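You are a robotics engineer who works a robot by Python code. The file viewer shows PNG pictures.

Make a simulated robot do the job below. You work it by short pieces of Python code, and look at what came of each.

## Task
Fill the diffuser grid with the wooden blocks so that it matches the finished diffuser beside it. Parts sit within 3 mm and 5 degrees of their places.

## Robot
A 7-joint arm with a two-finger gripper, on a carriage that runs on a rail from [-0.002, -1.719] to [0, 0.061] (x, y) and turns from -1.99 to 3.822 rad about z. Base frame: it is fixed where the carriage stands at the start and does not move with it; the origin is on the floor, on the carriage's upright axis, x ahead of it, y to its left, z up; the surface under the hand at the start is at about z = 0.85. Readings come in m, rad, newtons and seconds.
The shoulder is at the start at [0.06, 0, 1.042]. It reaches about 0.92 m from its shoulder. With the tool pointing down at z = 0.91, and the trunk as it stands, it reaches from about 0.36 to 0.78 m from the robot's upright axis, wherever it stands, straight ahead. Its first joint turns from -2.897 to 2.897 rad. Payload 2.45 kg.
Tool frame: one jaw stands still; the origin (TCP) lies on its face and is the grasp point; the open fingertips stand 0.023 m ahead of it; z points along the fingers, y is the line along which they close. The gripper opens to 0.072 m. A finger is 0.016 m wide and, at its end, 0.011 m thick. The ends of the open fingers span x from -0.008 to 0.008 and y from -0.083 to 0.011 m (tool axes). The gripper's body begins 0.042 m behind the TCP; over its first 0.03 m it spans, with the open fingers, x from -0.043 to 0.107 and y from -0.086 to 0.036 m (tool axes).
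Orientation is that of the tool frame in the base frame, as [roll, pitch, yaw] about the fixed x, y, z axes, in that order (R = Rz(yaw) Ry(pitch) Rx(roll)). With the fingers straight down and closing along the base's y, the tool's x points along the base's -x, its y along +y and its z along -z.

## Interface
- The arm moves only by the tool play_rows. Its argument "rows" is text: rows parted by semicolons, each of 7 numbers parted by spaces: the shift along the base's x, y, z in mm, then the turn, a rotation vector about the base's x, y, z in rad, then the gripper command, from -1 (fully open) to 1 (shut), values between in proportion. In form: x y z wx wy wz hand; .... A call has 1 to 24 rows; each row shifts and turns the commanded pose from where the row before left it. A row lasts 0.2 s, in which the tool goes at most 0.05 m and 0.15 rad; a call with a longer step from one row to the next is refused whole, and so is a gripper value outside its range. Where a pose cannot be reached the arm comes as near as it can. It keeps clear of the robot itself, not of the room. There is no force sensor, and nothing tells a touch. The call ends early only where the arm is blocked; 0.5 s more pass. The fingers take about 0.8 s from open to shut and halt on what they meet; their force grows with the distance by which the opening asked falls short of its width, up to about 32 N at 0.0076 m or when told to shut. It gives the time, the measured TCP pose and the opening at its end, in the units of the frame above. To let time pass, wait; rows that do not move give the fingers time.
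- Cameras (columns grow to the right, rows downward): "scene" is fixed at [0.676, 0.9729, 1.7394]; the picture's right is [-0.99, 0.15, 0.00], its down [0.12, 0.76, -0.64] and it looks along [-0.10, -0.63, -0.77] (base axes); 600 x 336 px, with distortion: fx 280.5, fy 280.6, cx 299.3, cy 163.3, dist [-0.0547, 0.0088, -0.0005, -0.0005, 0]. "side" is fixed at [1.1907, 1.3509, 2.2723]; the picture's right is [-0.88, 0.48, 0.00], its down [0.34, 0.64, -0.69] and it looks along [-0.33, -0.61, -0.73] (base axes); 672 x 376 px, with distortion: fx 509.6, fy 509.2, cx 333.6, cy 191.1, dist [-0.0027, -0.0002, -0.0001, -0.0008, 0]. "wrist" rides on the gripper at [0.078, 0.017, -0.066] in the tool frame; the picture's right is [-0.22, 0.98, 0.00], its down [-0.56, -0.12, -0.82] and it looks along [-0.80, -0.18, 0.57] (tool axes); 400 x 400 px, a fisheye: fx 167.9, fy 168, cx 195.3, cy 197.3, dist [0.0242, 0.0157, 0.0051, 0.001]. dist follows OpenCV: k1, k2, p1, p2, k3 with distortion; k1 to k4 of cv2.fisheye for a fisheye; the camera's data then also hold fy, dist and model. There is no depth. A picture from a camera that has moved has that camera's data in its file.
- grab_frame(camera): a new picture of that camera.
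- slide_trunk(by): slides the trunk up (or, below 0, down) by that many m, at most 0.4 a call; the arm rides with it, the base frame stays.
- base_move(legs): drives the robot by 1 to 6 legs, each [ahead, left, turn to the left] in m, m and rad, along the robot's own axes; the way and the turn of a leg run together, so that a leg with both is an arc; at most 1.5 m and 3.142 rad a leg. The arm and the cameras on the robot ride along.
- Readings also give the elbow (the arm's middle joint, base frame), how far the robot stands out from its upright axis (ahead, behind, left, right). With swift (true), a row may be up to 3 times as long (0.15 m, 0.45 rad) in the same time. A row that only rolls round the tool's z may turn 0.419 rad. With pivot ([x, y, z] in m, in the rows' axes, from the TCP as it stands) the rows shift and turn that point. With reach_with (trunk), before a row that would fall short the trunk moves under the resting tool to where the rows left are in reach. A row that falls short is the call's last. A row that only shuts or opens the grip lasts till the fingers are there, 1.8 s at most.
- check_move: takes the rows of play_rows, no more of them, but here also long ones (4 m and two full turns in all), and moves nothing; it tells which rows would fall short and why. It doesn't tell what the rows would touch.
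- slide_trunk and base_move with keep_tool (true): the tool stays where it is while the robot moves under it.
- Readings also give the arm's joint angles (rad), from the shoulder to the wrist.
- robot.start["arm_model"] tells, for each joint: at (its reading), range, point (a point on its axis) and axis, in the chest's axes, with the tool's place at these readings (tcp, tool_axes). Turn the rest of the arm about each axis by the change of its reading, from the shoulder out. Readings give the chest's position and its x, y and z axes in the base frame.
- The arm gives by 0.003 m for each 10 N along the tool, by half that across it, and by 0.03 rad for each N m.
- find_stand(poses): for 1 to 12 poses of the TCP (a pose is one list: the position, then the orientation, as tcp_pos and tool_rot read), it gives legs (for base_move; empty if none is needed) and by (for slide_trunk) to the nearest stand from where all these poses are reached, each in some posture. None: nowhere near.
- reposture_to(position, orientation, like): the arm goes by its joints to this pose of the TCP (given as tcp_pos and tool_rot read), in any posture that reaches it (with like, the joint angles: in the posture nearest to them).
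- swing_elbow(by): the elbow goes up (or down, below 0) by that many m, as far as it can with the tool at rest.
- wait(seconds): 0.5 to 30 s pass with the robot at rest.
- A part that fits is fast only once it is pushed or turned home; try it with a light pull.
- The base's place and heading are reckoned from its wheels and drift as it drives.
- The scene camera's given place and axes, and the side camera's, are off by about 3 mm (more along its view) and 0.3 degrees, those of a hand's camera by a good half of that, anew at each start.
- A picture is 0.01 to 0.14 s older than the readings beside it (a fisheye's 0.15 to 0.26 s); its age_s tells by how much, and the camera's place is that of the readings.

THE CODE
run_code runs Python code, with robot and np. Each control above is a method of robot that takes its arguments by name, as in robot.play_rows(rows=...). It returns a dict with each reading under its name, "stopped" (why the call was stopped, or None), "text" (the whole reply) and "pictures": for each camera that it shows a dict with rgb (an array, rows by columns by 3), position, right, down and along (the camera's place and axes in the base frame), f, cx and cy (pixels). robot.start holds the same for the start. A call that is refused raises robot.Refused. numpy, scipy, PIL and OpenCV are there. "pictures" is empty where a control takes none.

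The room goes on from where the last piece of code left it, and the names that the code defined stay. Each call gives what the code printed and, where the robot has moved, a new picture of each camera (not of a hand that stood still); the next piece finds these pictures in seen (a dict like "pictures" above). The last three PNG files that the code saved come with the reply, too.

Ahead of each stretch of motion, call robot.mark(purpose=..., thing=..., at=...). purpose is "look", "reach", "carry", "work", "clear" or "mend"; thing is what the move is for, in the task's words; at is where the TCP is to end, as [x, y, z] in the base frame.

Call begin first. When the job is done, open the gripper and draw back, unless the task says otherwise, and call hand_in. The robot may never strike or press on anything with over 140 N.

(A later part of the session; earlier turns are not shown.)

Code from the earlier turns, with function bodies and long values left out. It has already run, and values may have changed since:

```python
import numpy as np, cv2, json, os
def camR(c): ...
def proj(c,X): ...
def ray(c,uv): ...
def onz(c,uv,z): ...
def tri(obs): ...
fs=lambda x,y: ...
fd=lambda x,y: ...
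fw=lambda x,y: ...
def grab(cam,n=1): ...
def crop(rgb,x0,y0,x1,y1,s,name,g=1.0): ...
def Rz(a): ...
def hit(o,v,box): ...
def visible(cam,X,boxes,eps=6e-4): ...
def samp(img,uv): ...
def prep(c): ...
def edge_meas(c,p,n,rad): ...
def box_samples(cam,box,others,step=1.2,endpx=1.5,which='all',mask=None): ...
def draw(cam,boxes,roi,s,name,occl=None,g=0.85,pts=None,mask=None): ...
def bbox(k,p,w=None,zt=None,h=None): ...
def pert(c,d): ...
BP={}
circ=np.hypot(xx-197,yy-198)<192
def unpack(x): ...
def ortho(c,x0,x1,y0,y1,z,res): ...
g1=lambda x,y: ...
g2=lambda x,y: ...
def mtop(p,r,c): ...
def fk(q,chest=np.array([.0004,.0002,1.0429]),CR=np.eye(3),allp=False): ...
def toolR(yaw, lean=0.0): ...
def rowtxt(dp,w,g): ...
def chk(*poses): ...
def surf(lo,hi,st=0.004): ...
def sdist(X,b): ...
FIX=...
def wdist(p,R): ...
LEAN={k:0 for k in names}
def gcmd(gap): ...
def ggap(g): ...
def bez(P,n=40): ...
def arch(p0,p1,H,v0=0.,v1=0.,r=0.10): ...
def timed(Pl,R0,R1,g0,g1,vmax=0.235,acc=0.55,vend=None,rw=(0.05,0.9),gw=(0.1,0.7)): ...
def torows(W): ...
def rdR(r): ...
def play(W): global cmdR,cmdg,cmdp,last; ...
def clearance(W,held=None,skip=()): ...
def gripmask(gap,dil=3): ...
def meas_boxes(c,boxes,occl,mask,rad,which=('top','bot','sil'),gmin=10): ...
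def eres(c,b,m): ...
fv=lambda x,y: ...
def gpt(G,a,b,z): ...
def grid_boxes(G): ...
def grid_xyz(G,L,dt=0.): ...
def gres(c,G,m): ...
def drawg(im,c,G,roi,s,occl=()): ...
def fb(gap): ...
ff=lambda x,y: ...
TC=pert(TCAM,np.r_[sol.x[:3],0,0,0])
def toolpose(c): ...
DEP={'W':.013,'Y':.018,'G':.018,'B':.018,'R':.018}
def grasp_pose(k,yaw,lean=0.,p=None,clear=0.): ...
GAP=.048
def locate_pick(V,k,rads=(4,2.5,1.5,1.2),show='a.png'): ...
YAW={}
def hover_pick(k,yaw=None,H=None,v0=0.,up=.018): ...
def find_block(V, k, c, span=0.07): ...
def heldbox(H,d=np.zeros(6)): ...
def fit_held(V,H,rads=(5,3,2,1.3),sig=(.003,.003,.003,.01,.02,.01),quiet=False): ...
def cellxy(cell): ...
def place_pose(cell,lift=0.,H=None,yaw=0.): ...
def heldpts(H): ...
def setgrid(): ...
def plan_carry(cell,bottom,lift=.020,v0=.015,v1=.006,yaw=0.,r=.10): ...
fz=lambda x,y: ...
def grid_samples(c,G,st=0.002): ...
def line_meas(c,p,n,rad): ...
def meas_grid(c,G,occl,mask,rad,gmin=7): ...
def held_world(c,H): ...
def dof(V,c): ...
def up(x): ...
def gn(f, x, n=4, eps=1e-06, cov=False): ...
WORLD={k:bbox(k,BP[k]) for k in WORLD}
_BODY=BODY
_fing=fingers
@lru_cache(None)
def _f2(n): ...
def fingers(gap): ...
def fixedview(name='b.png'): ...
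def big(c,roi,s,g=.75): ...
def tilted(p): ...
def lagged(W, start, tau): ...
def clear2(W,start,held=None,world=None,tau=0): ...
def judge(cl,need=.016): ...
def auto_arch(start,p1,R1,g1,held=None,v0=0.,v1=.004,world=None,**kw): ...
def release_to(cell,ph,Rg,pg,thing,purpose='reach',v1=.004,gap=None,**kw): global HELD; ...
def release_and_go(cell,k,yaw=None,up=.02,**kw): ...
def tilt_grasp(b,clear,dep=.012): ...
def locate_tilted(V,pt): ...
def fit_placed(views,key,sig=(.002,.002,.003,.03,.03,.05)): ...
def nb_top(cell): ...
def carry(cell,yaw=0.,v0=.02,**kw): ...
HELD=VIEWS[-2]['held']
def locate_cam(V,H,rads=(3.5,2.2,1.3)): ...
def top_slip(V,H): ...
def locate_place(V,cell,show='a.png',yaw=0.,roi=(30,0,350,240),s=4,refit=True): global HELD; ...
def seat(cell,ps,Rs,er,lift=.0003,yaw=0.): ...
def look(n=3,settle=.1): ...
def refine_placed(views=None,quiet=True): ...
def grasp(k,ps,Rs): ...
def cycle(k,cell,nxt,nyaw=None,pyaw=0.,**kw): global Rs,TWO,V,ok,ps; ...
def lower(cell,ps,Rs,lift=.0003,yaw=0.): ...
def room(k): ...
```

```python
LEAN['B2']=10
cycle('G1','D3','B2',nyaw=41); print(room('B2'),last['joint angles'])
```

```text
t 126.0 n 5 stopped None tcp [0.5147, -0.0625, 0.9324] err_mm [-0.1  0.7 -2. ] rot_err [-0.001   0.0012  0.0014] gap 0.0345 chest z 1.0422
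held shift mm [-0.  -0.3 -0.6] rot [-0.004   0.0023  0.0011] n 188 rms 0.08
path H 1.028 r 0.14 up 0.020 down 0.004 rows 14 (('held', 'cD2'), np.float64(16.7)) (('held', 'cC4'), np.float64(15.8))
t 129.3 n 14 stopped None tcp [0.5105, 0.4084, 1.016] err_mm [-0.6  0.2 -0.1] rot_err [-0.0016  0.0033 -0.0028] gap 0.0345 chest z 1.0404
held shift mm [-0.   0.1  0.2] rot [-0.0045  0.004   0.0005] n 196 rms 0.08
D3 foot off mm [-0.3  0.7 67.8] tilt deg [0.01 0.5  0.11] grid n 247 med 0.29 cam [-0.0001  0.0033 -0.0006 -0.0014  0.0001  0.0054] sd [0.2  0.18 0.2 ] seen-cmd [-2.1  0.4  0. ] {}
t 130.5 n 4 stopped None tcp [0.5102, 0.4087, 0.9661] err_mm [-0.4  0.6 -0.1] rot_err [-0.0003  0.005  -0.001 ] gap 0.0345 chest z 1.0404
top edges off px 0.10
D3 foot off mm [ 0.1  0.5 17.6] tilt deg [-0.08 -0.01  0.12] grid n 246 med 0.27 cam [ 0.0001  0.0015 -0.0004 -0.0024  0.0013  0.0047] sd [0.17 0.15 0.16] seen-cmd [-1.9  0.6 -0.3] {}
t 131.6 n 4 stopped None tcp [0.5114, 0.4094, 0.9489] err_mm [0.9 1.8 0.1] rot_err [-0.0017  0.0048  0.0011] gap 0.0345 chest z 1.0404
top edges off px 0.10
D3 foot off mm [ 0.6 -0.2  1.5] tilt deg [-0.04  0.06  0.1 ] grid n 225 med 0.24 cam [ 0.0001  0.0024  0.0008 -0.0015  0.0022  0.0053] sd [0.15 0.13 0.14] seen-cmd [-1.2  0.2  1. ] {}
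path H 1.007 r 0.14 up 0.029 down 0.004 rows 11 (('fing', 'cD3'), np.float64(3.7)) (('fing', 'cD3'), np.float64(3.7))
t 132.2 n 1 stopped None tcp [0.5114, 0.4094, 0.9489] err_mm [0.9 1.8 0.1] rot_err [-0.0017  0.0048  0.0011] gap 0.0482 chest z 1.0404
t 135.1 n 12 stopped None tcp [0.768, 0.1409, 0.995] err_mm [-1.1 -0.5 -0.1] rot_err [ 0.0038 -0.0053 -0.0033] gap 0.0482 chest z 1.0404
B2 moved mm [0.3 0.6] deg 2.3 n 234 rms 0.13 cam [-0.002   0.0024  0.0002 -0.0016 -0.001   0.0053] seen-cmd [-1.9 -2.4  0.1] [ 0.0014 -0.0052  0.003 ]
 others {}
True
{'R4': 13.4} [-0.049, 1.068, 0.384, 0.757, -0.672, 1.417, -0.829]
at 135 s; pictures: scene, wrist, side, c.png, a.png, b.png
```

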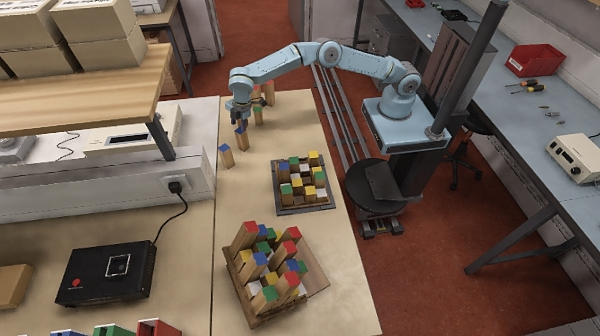

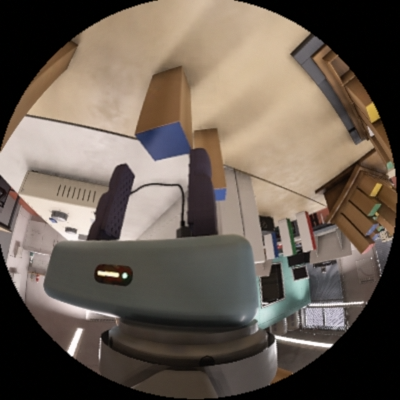

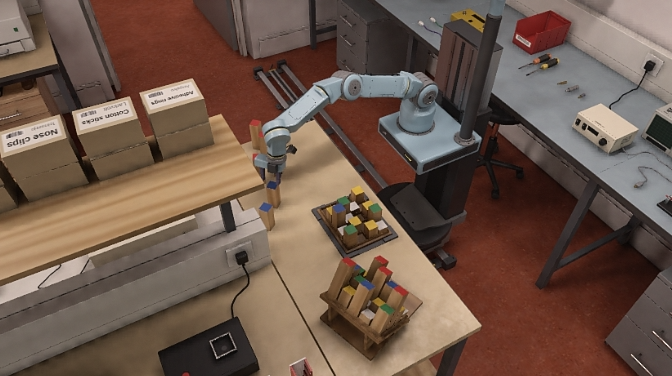

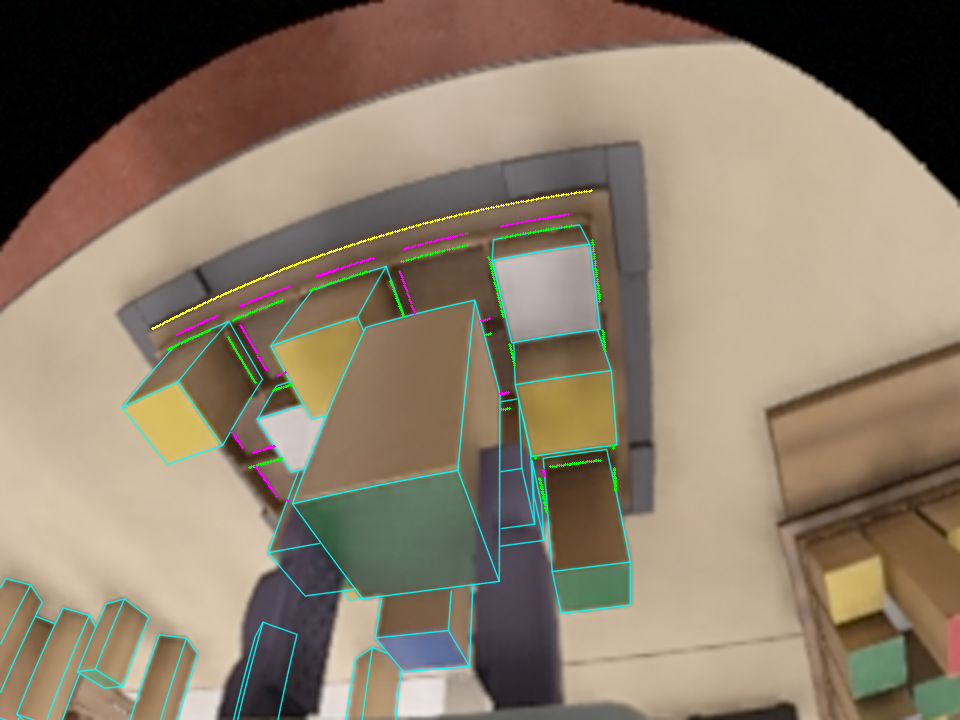

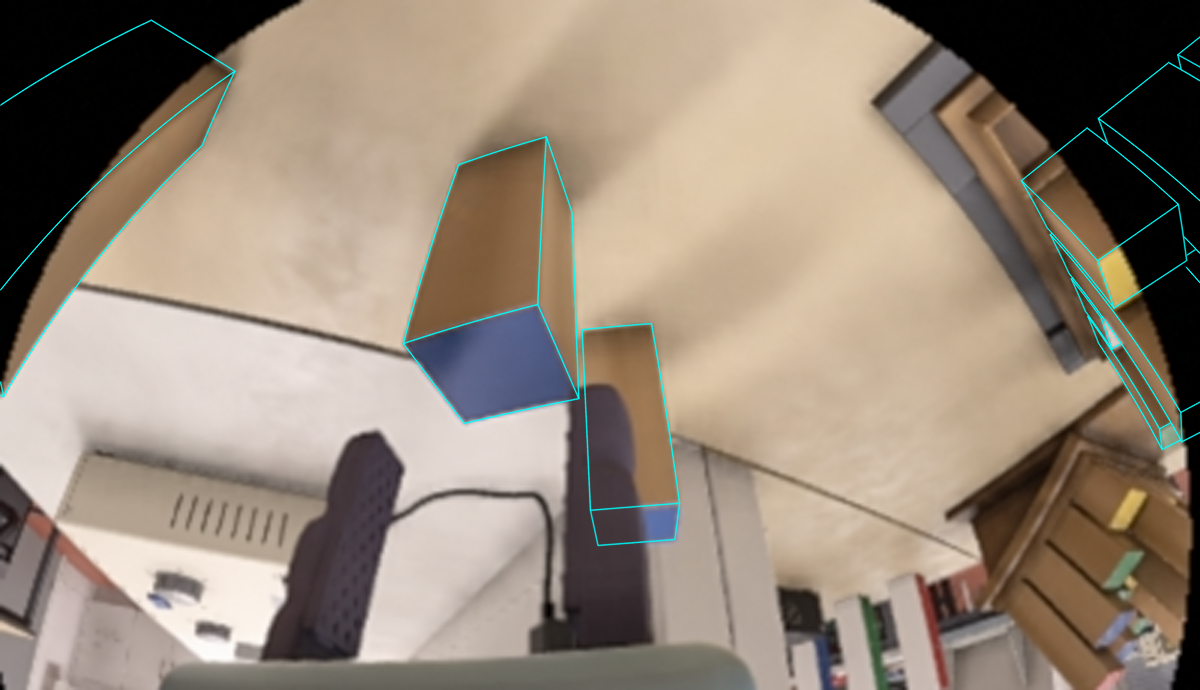

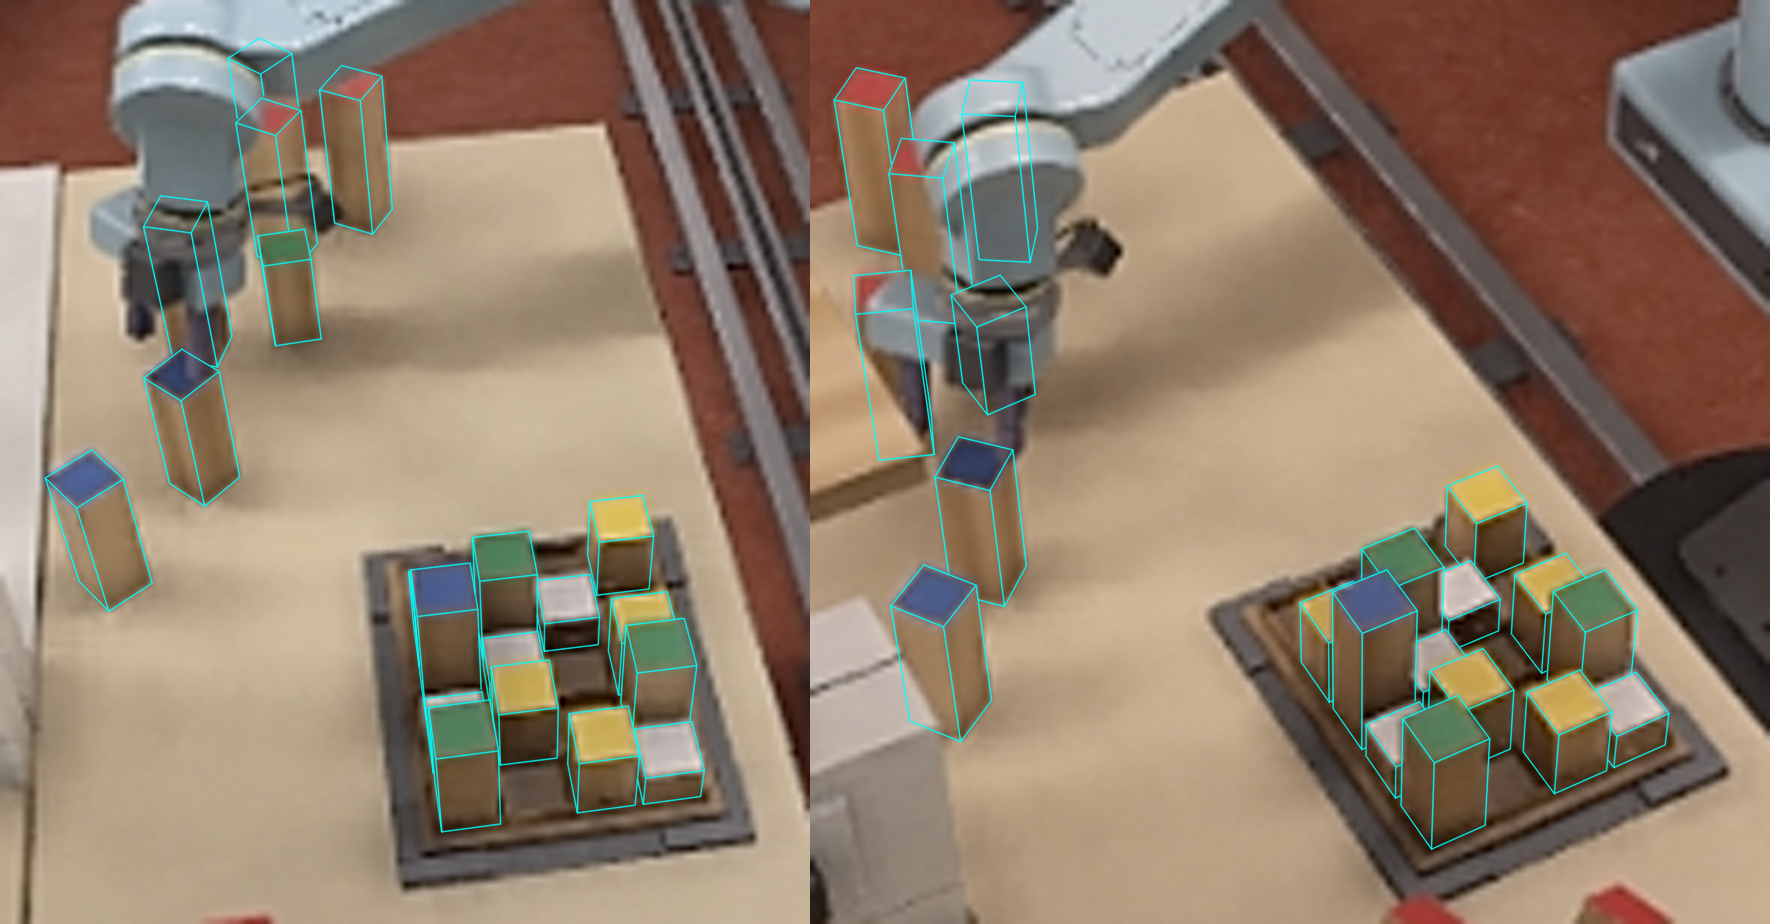

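```python
cycle('B2','C3',None)
DEP['B']=.014; LEAN['B3']=33
release_and_go('C3','B3',nyaw) if False else release_and_go('C3','B3',yaw=35,up=.024)
V=look(); ok,ps,Rs=locate_pick(V,'B3'); print(ok,room('B3'),last['joint angles']); fixedview(); refine_placed()
```

```text
t 136.8 n 5 stopped None tcp [0.7723, 0.1416, 0.9578] err_mm [ 0.5  1.8 -0.6] rot_err [-0.0038  0.0015  0.0022] gap 0.0352 chest z 1.0403
held shift mm [ 0.1 -0.6 -0.2] rot [-0.0113 -0.003   0.0022] n 235 rms 0.16
path H 1.098 r 0.14 up 0.020 down 0.018 rows 12 (('body', 'R4'), np.float64(13.2)) (('body', 'R4'), np.float64(13.2))
t 139.6 n 12 stopped None tcp [0.5506, 0.4101, 1.0642] err_mm [ 0.4  1.1 -1.6] rot_err [-0.0038  0.0005  0.0016] gap 0.0352 chest z 1.0430
held shift mm [ 0.4  0.5 -0.2] rot [-0.0002  0.0033  0.0017] n 231 rms 0.14
C3 foot off mm [ 0.5  0.6 96. ] tilt deg [-0.35  0.07  0.12] grid n 158 med 0.22 cam [-0.0011  0.003   0.0037 -0.0032 -0.0035  0.0044] sd [0.23 0.17 0.2 ] seen-cmd [-1.4  0.4  2.7] {}
t 140.9 n 5 stopped None tcp [0.5505, 0.4083, 0.9875] err_mm [ 0.7  0.  -1.7] rot_err [ 0.0018 -0.0023  0.0046] gap 0.0352 chest z 1.0430
top edges off px 0.16
C3 foot off mm [-0.4 -0.4 15.9] tilt deg [ 0.17 -0.08  0.15] grid n 134 med 0.23 cam [-0.0019  0.0017 -0.0014 -0.0031 -0.0031  0.0045] sd [0.12 0.09 0.11] seen-cmd [-2.2 -0.8 -0.5] {}
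t 142.1 n 4 stopped None tcp [0.5511, 0.4085, 0.9729] err_mm [ 0.8 -0.4 -0.5] rot_err [ 0.0047 -0.0036  0.0072] gap 0.0352 chest z 1.0430
top edges off px 0.14
C3 foot off mm [0.4 0.7 0. ] tilt deg [0.16 0.02 0.16] grid n 120 med 0.23 cam [-0.0009  0.0021 -0.0007 -0.0017 -0.0033  0.0062] sd [0.1  0.08 0.1 ] seen-cmd [-1.8 -0.4 -0.7] {}
path H 1.024 r 0.14 up 0.026 down 0.004 rows 11 (('fing', 'cC3'), np.float64(4.7)) (('fing', 'cC3'), np.float64(4.9))
t 142.9 n 1 stopped None tcp [0.5511, 0.4086, 0.9729] err_mm [ 0.8 -0.3 -0.5] rot_err [ 0.0028 -0.0016 -0.0053] gap 0.0481 chest z 1.0430
t 145.8 n 12 stopped None tcp [0.8311, 0.2264, 0.9952] err_mm [ 1.2 -0.4 -0.8] rot_err [ 0.0028 -0.0017  0.0023] gap 0.0481 chest z 1.0427
B3 moved mm [2.1 2.1] deg 1.2 n 270 rms 0.10 cam [ 0.      0.0018  0.0002 -0.0038 -0.0059  0.0035] seen-cmd [ 1.2 -1.1 -1.7] [-0.0005 -0.0062  0.0035]
 others {}
True {} [-0.099, 1.18, 0.531, 0.632, -0.609, 0.986, -0.531]
at 146 s; pictures: scene, wrist, side, c.png, a.png, b.png
```

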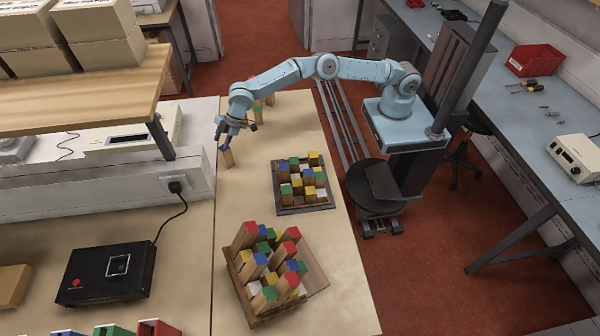

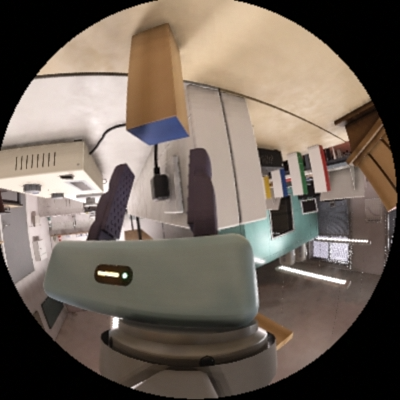

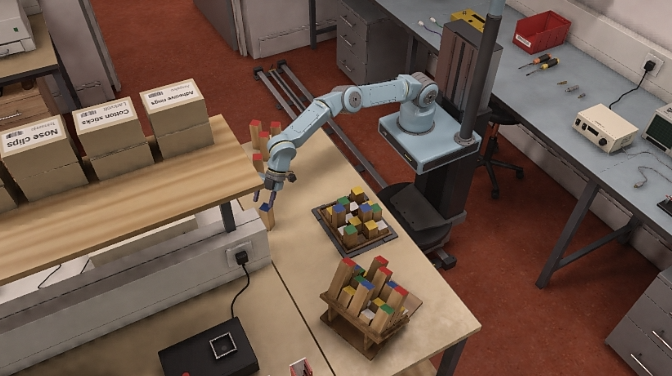

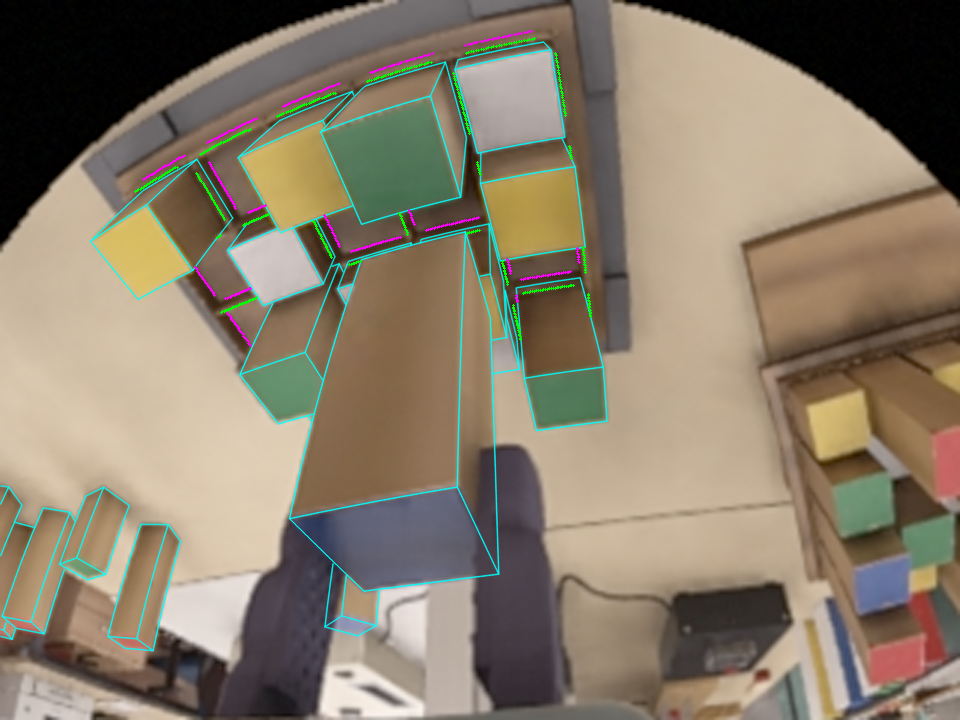

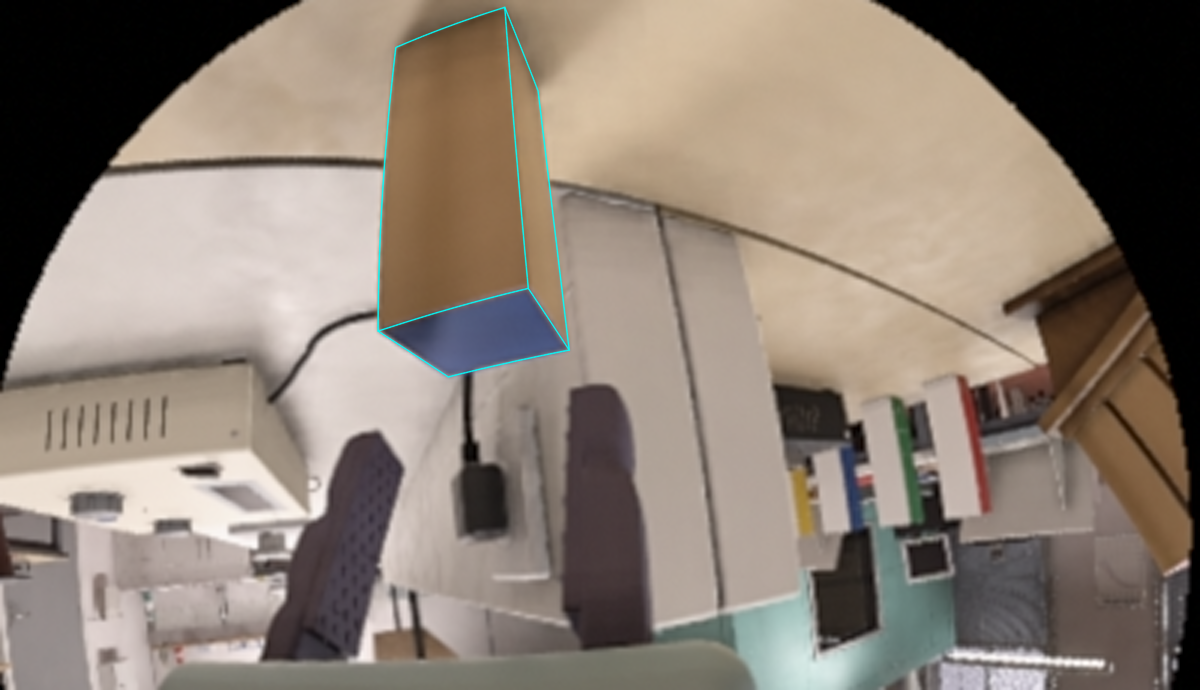

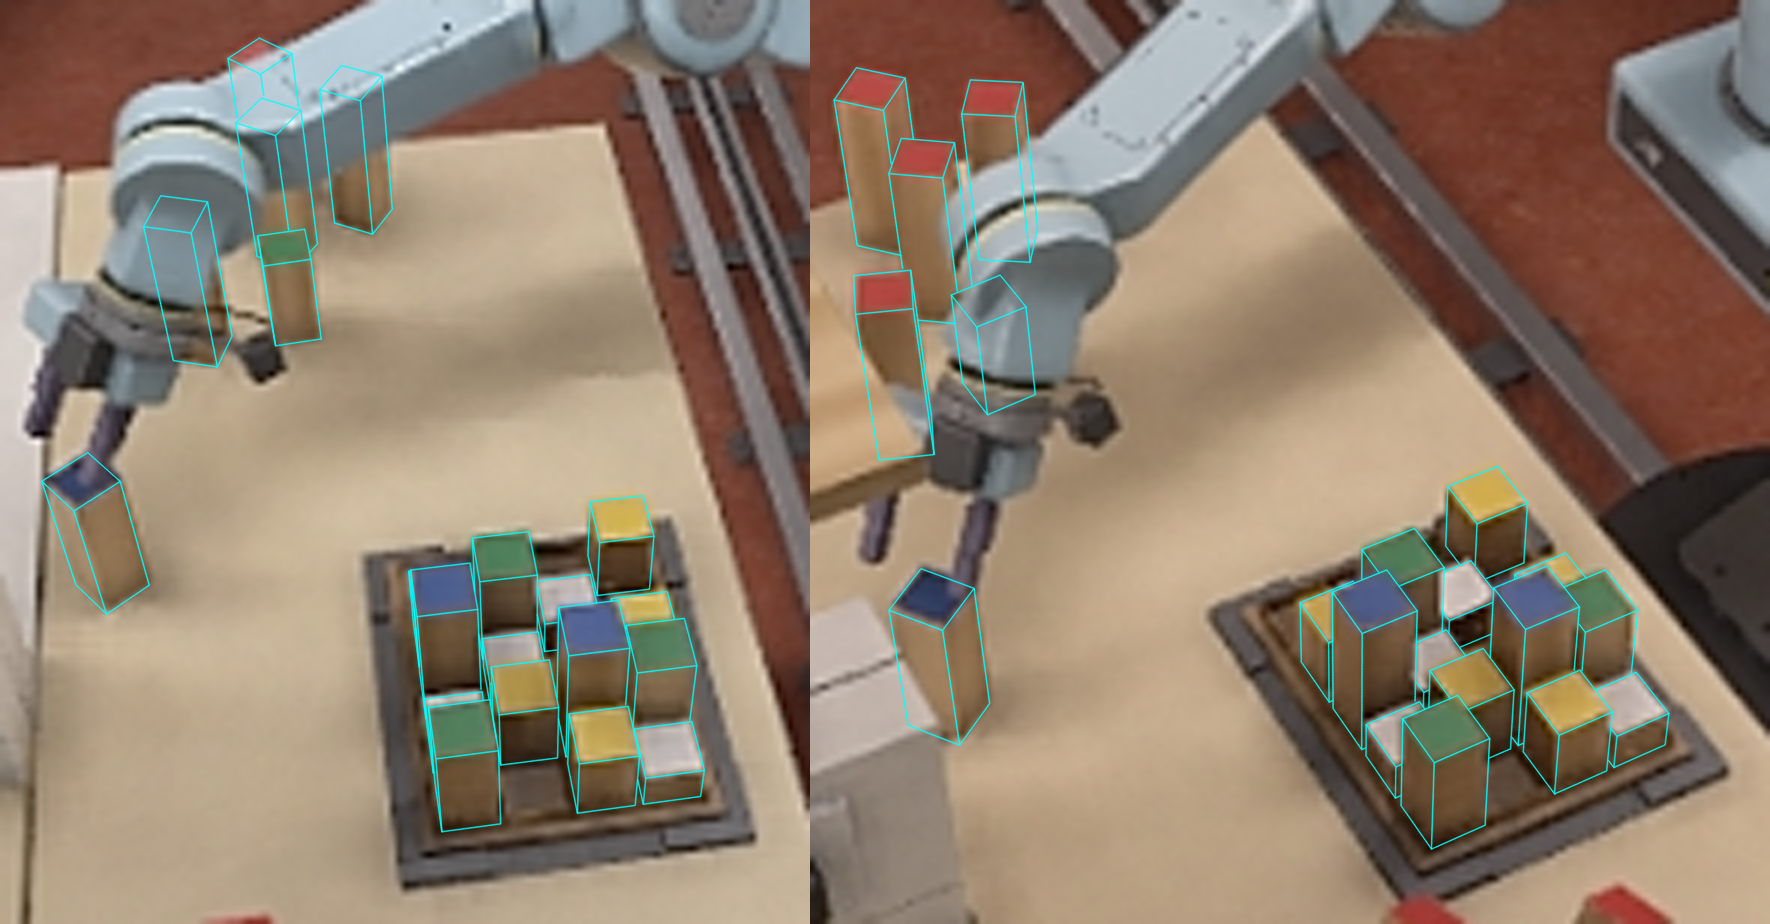

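```python
def fit_held(V,H,rads=(5,3,2,1.3),sig=(.003,.003,.003,.01,.02,.01),quiet=False):
    T=dict(TC); T['spl']=V['spl']; T['img']=V['img']
    m=np.ones((400,400),np.uint8); cv2.fillPoly(m,[np.array([[186,146],[209,144],[222,205],[222,399],[184,399]])],0); m[232:]=0; m=(m>0)&circ
    d=np.zeros(6)
    for rad in rads:
        M=meas_boxes(T,{0:heldbox(H,d)},{},m,rad,which=('top','bot','sil'),gmin=9)[0]
        d=gn(lambda d:(eres(T,heldbox(H,d),M),d/np.array(sig)*2),d,4)
    e=eres(T,heldbox(H,d),M)*.35
    if not quiet: print('held shift mm',(d[:3]*1000).round(1),'rot',d[3:].round(4),'n',len(e),'rms %.2f'%np.sqrt(np.mean(e**2)))
    b=heldbox(H,d); return dict(H,c=b[0],R=b[1]),M
grasp('B3',ps,Rs); carry('B0'); V=look(); p,R,er,rv=locate_place(V,'B0'); print(last['joint angles'])
```

```text
t 147.3 n 5 stopped None tcp [0.8323, 0.2237, 0.959] err_mm [ 1.2 -1.6 -0.1] rot_err [0.0018 0.0002 0.0018] gap 0.0355 chest z 1.0426
held shift mm [-0.8 -0.3 -0.7] rot [-0.0027 -0.0046  0.0042] n 265 rms 0.14
path H 1.077 r 0.14 up 0.020 down 0.004 rows 10 (('held', 'cB1'), np.float64(15.0)) (('held', 'cB1'), np.float64(15.0))
t 149.7 n 10 stopped None tcp [0.5859, 0.2856, 1.0647] err_mm [ 0.3  0.5 -0.3] rot_err [-0.0018 -0.0017 -0.0018] gap 0.0355 chest z 1.0426
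held shift mm [-0.2  0.1  0.2] rot [0.0008 0.0028 0.002 ] n 299 rms 0.14
B0 foot off mm [ 1.1 -1.6 92.3] tilt deg [-0.38 -0.03 -0.03] grid n 39 med 0.08 cam [ 0.0003  0.0027  0.0002 -0.0038 -0.0019  0.0023] sd [0.2  0.16 0.2 ] seen-cmd [-1.6 -1.3 -0.8] {}
[-0.6, 0.506, -0.016, 1.698, -0.789, 0.62, 0.911]
at 150 s; pictures: scene, wrist, side, a.png
```

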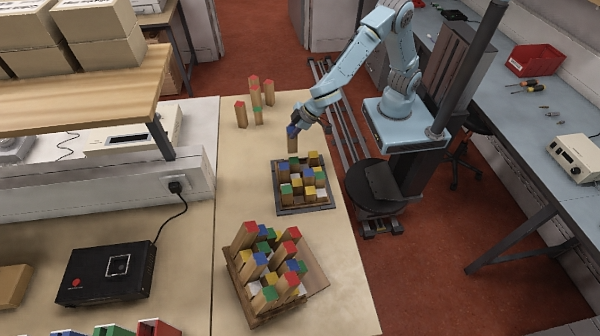

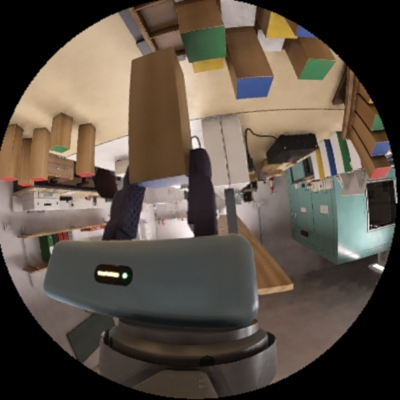

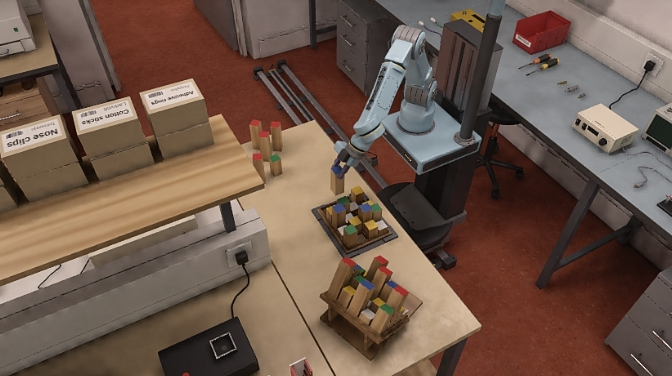

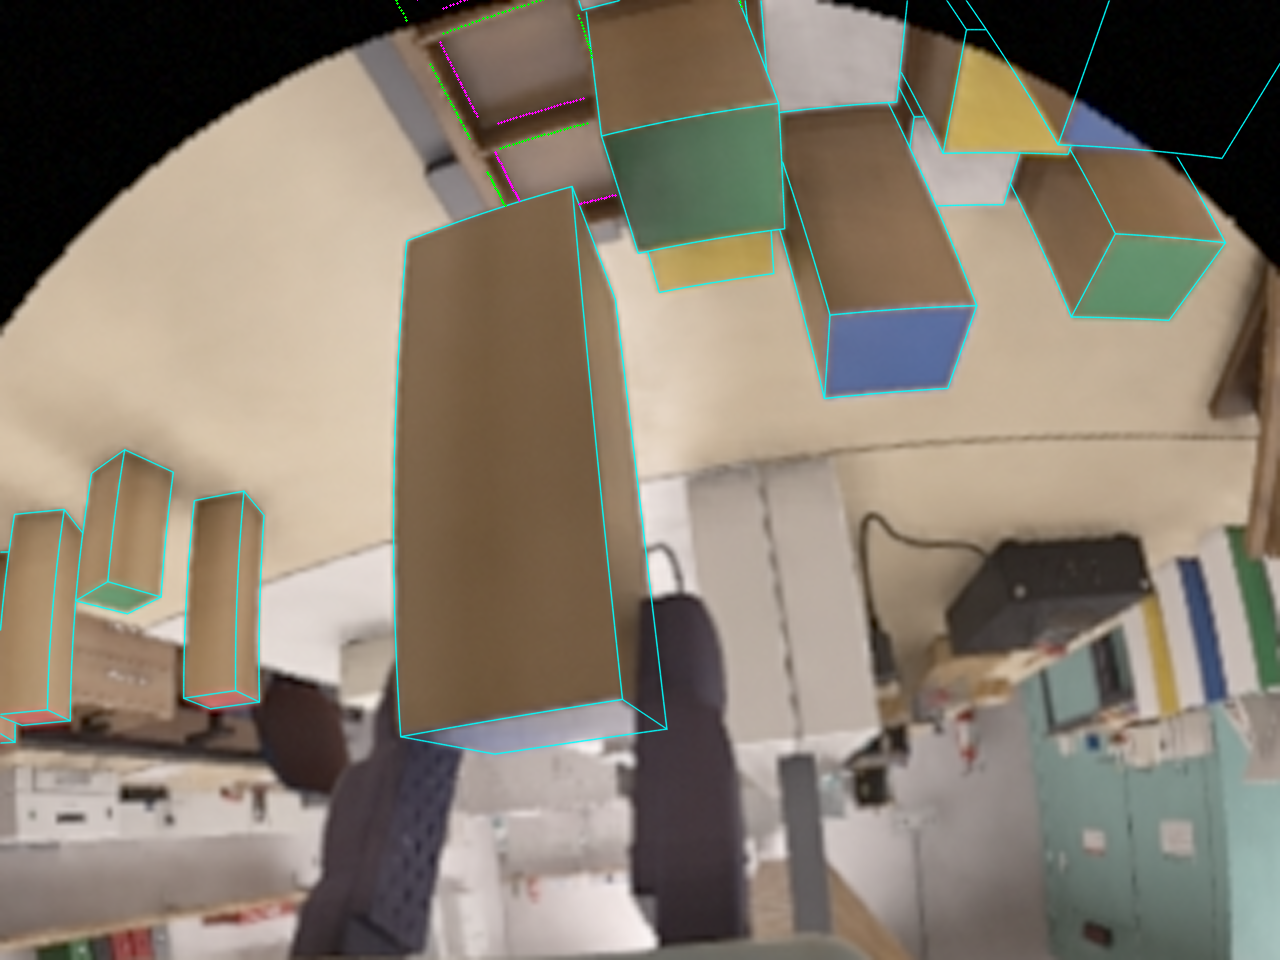

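```python
def room_place(cell):
    p,R=place_pose(cell); X=p+.004*R[:,1]*0+np.vstack([_BODY,_fing(GAP)])@R.T
    d={j:round(sdist(X,b)*1000,1) for j,b in {**WORLD,**FIX}.items()}; return {j:float(v) for j,v in d.items() if v<20}
rp=room_place('B0'); print(rp); assert min(list(rp.values())+[9])>4
lower('B0',p,R,lift=.018); TWO=True; V=look(); p,R,er,rv=locate_place(V,'B0',show='c.png',refit=False,s=3)
assert top_slip(V,HELD)<1
seat('B0',p,R,er); DEP['B']=.018
release_and_go('B0','R4'); V=look(); ok,ps,Rs=locate_pick(V,'R4'); print(ok,room('R4'),last['joint angles']); fixedview(); refine_placed()
```

```text
{'cB1': 5.4}
t 151.2 n 5 stopped None tcp [0.5849, 0.2867, 0.9883] err_mm [ 0.3  1.1 -2. ] rot_err [ 0.0009  0.0058 -0.0025] gap 0.0355 chest z 1.0427
top edges off px 0.22
B0 foot off mm [-1.9  1.6 16.7] tilt deg [ 0.2   0.42 -0.04] grid n 33 med 0.18 cam [-0.0026  0.0036  0.0002 -0.0033 -0.001   0.002 ] sd [0.08 0.08 0.1 ] seen-cmd [-2.8  0.3 -1.5] {}
t 152.3 n 4 stopped None tcp [0.586, 0.2838, 0.9718] err_mm [ 0.5 -0.7 -1.7] rot_err [ 0.0037  0.0031 -0.0005] gap 0.0346 chest z 1.0427
top edges off px 0.24
B0 foot off mm [ 1.  -0.3  1.1] tilt deg [ 0.13 -0.09 -0.06] grid n 35 med 0.22 cam [ 0.0004  0.001   0.0002 -0.0034 -0.0029  0.0021] sd [0.06 0.06 0.08] seen-cmd [-1.8 -0.4 -0.4] {}
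path H 1.032 r 0.14 up 0.030 down 0.004 rows 11 (('fing', 'cB0'), np.float64(3.7)) (('fing', 'cB0'), np.float64(3.9))
t 152.8 n 1 stopped None tcp [0.5861, 0.2839, 0.9717] err_mm [ 0.6 -0.6 -1.8] rot_err [ 0.0028  0.0031 -0.0011] gap 0.0480 chest z 1.0427
t 155.7 n 12 stopped None tcp [0.7895, 0.0094, 1.0178] err_mm [ 1.1 -0.2 -1.9] rot_err [0.0004 0.0028 0.0061] gap 0.0480 chest z 1.0431
R4 moved mm [0.6 0.2] deg -2.2 n 225 rms 0.11 cam [ 0.0016  0.0009  0.0002 -0.0018  0.0005  0.0034] seen-cmd [-0.7  0.3  0.2] [-0.0031  0.0045  0.0077]
 others {}
True {} [0.016, 0.998, 0.152, 0.806, -0.625, 1.311, 0.122]
at 156 s; pictures: scene, wrist, side, c.png, a.png, b.png
```

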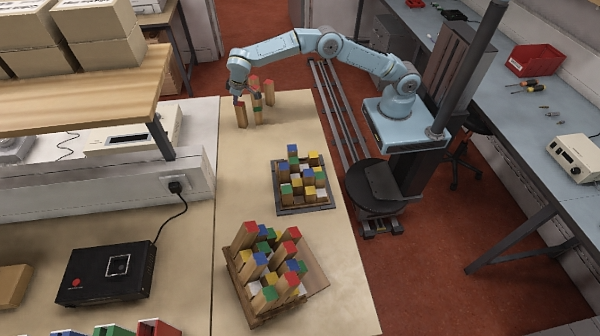

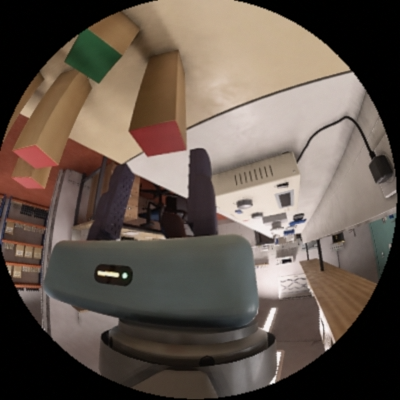

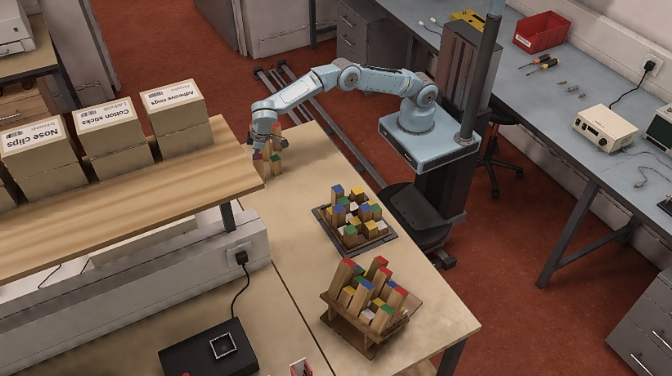

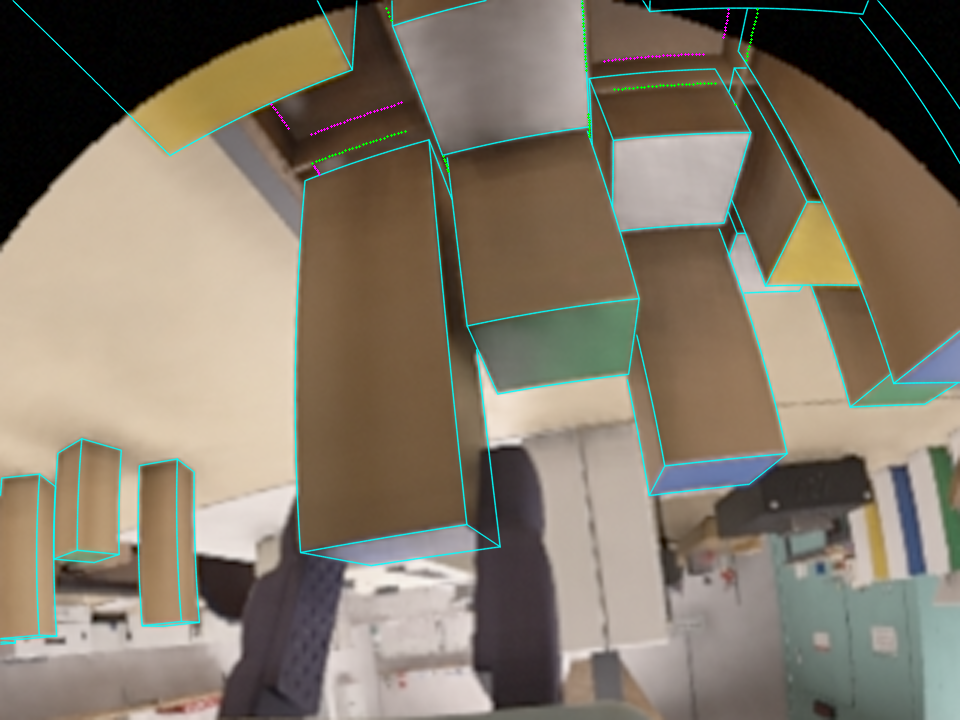

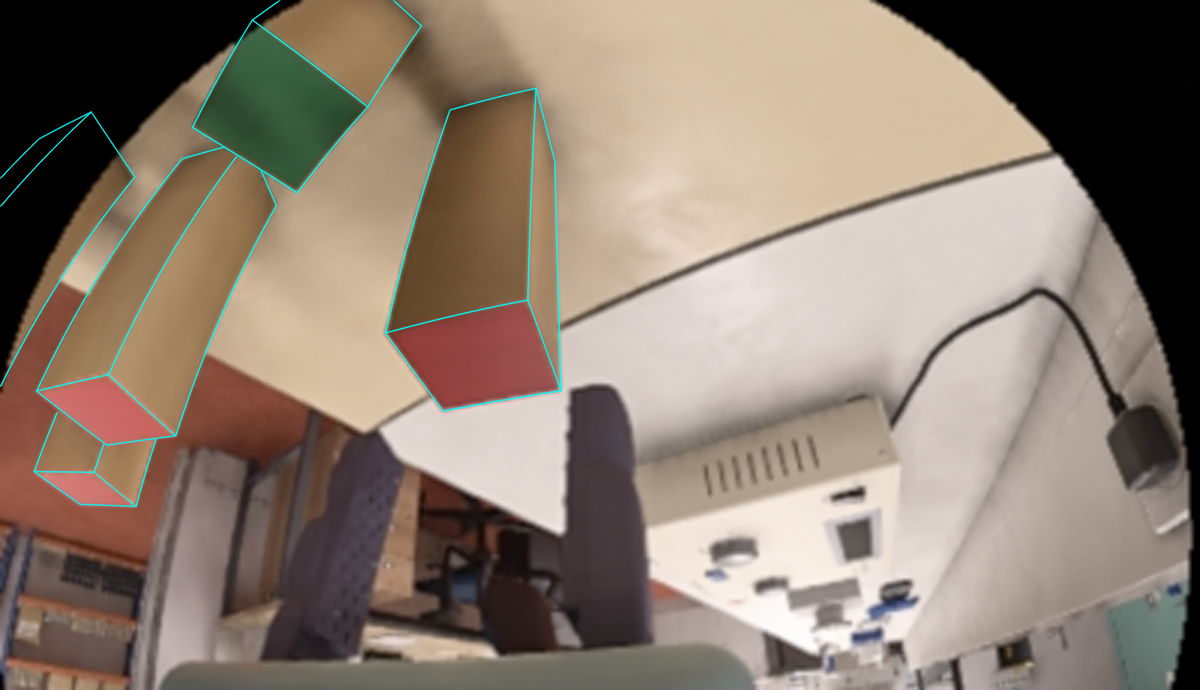

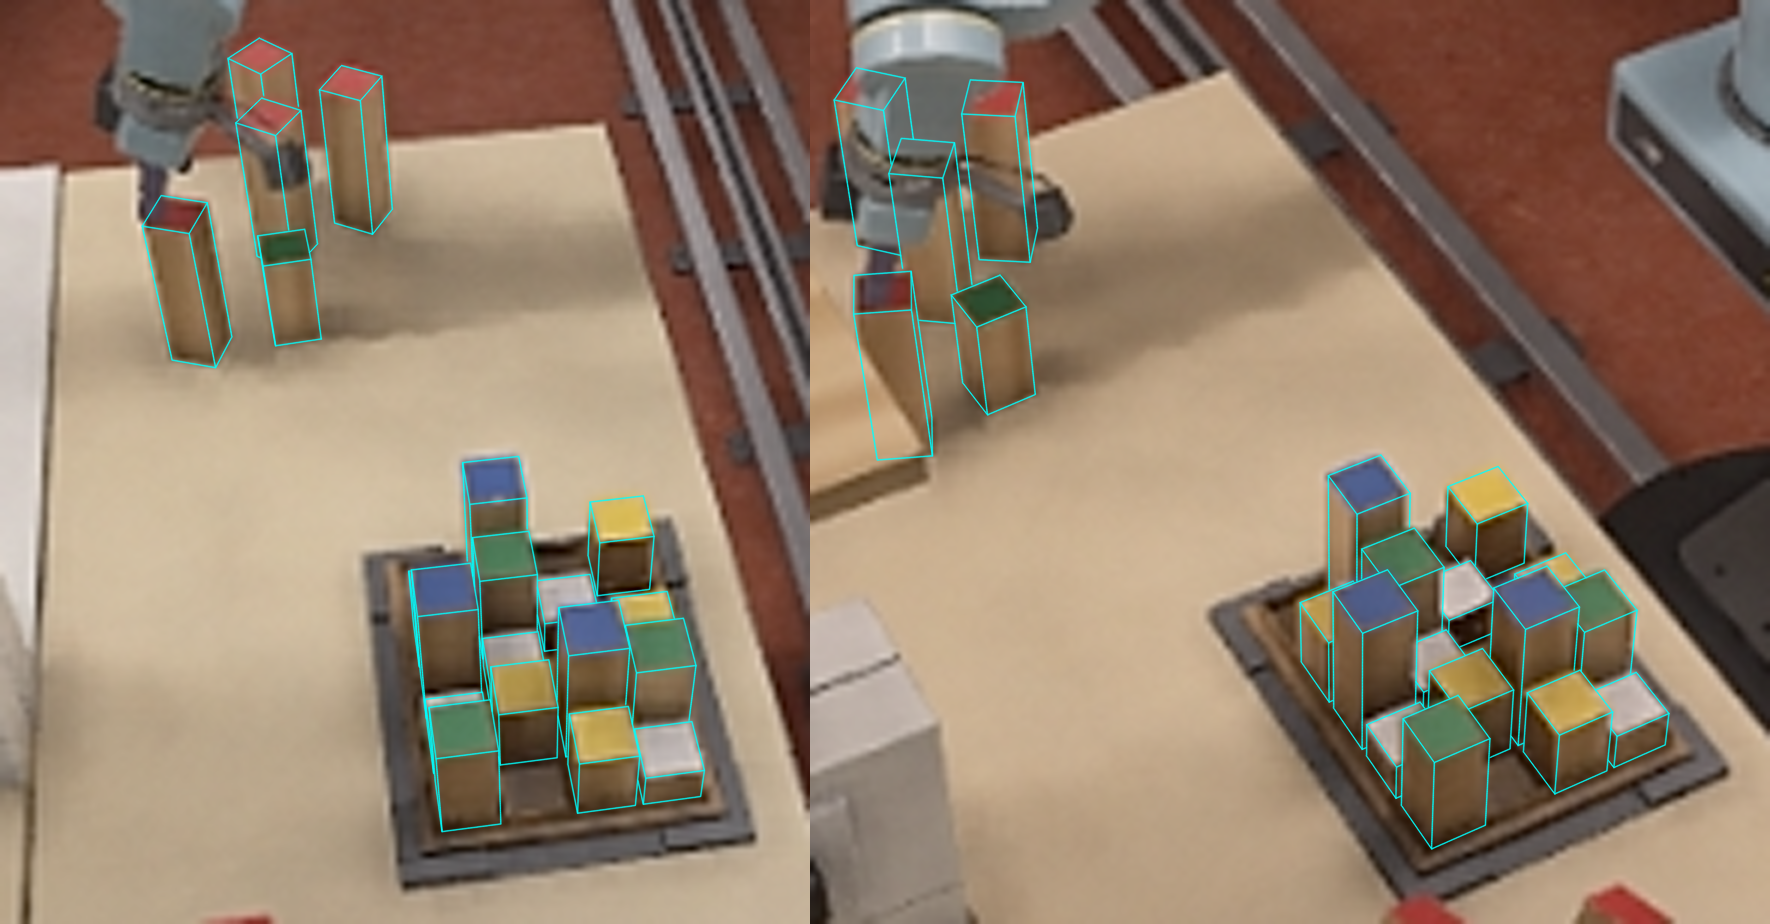

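```python
cycle('R4','B4','R3',nyaw=53); print(room('R3'),last['joint angles'])
```

```text
t 157.2 n 5 stopped None tcp [0.7866, 0.0039, 0.9814] err_mm [ 0.2 -0.5 -1.5] rot_err [-0.0009 -0.0019  0.0049] gap 0.0352 chest z 1.0431
held shift mm [ 0.7 -0.3 -1. ] rot [-0.0079  0.0075  0.0028] n 280 rms 0.14
path H 1.127 r 0.14 up 0.020 down 0.004 rows 15 (('held', 'cC3'), np.float64(16.2)) (('held', 'cC3'), np.float64(16.2))
t 160.7 n 15 stopped None tcp [0.5912, 0.4509, 1.1136] err_mm [ 1.   1.2 -1.4] rot_err [0.001  0.0013 0.0037] gap 0.0352 chest z 1.0426
held shift mm [-0.1  0.1  0.1] rot [-0.0025  0.0039  0.0004] n 243 rms 0.14
B4 foot off mm [  0.5   0.4 118. ] tilt deg [0.09 0.28 0.34] grid n 34 med 0.20 cam [-0.0015  0.0025  0.0013 -0.0017 -0.0024  0.0024] sd [0.26 0.21 0.28] seen-cmd [-1.5 -0.2 -0. ] {}
t 162.2 n 6 stopped None tcp [0.5894, 0.4492, 1.0133] err_mm [ 0.2 -0.5 -1.5] rot_err [ 0.0025 -0.0028 -0.0004] gap 0.0352 chest z 1.0404
top edges off px 0.15
B4 foot off mm [ 0.3 -0.4 17. ] tilt deg [ 0.07 -0.41 -0.22] grid n 45 med 0.17 cam [-0.0016  0.0026  0.0007 -0.0012 -0.003   0.0044] sd [0.15 0.12 0.16] seen-cmd [-2.3 -1.  -0.9] {}
t 163.3 n 4 stopped None tcp [0.5907, 0.4493, 0.997] err_mm [ 0.9 -1.  -0.9] rot_err [-0.003  -0.0001 -0.0032] gap 0.0352 chest z 1.0403
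top edges off px 0.15
B4 foot off mm [-0.7 -0.1  1.3] tilt deg [-0.27  0.17 -0.21] grid n 36 med 0.14 cam [-0.0018  0.0019 -0.0005 -0.0011 -0.0029  0.0035] sd [0.14 0.11 0.14] seen-cmd [-2.4 -0.4  0.2] {}
path H 1.052 r 0.14 up 0.029 down 0.004 rows 16 (('fing', 'cB4'), np.float64(4.8)) (('fing', 'cB4'), np.float64(5.2))
t 164.1 n 1 stopped None tcp [0.5906, 0.4492, 0.9973] err_mm [ 0.8 -1.1 -0.6] rot_err [-0.002  -0.0021  0.0063] gap 0.0479 chest z 1.0404
t 167.9 n 17 stopped None tcp [0.6946, -0.1054, 1.0203] err_mm [ 0.4  1.  -0.7] rot_err [0.0039 0.0004 0.0044] gap 0.0479 chest z 1.0400
R3 moved mm [0.3 0.5] deg 0.0 n 191 rms 0.15 cam [-0.0027  0.0014  0.003  -0.001   0.0011  0.0038] seen-cmd [-0.1 -2.5  2. ] [0.0015 0.0014 0.0065]
 others {}
True
{} [0.375, 0.876, 0.445, 1.103, -0.775, 1.464, -1.332]
at 168 s; pictures: scene, wrist, side, c.png, a.png, b.png
```

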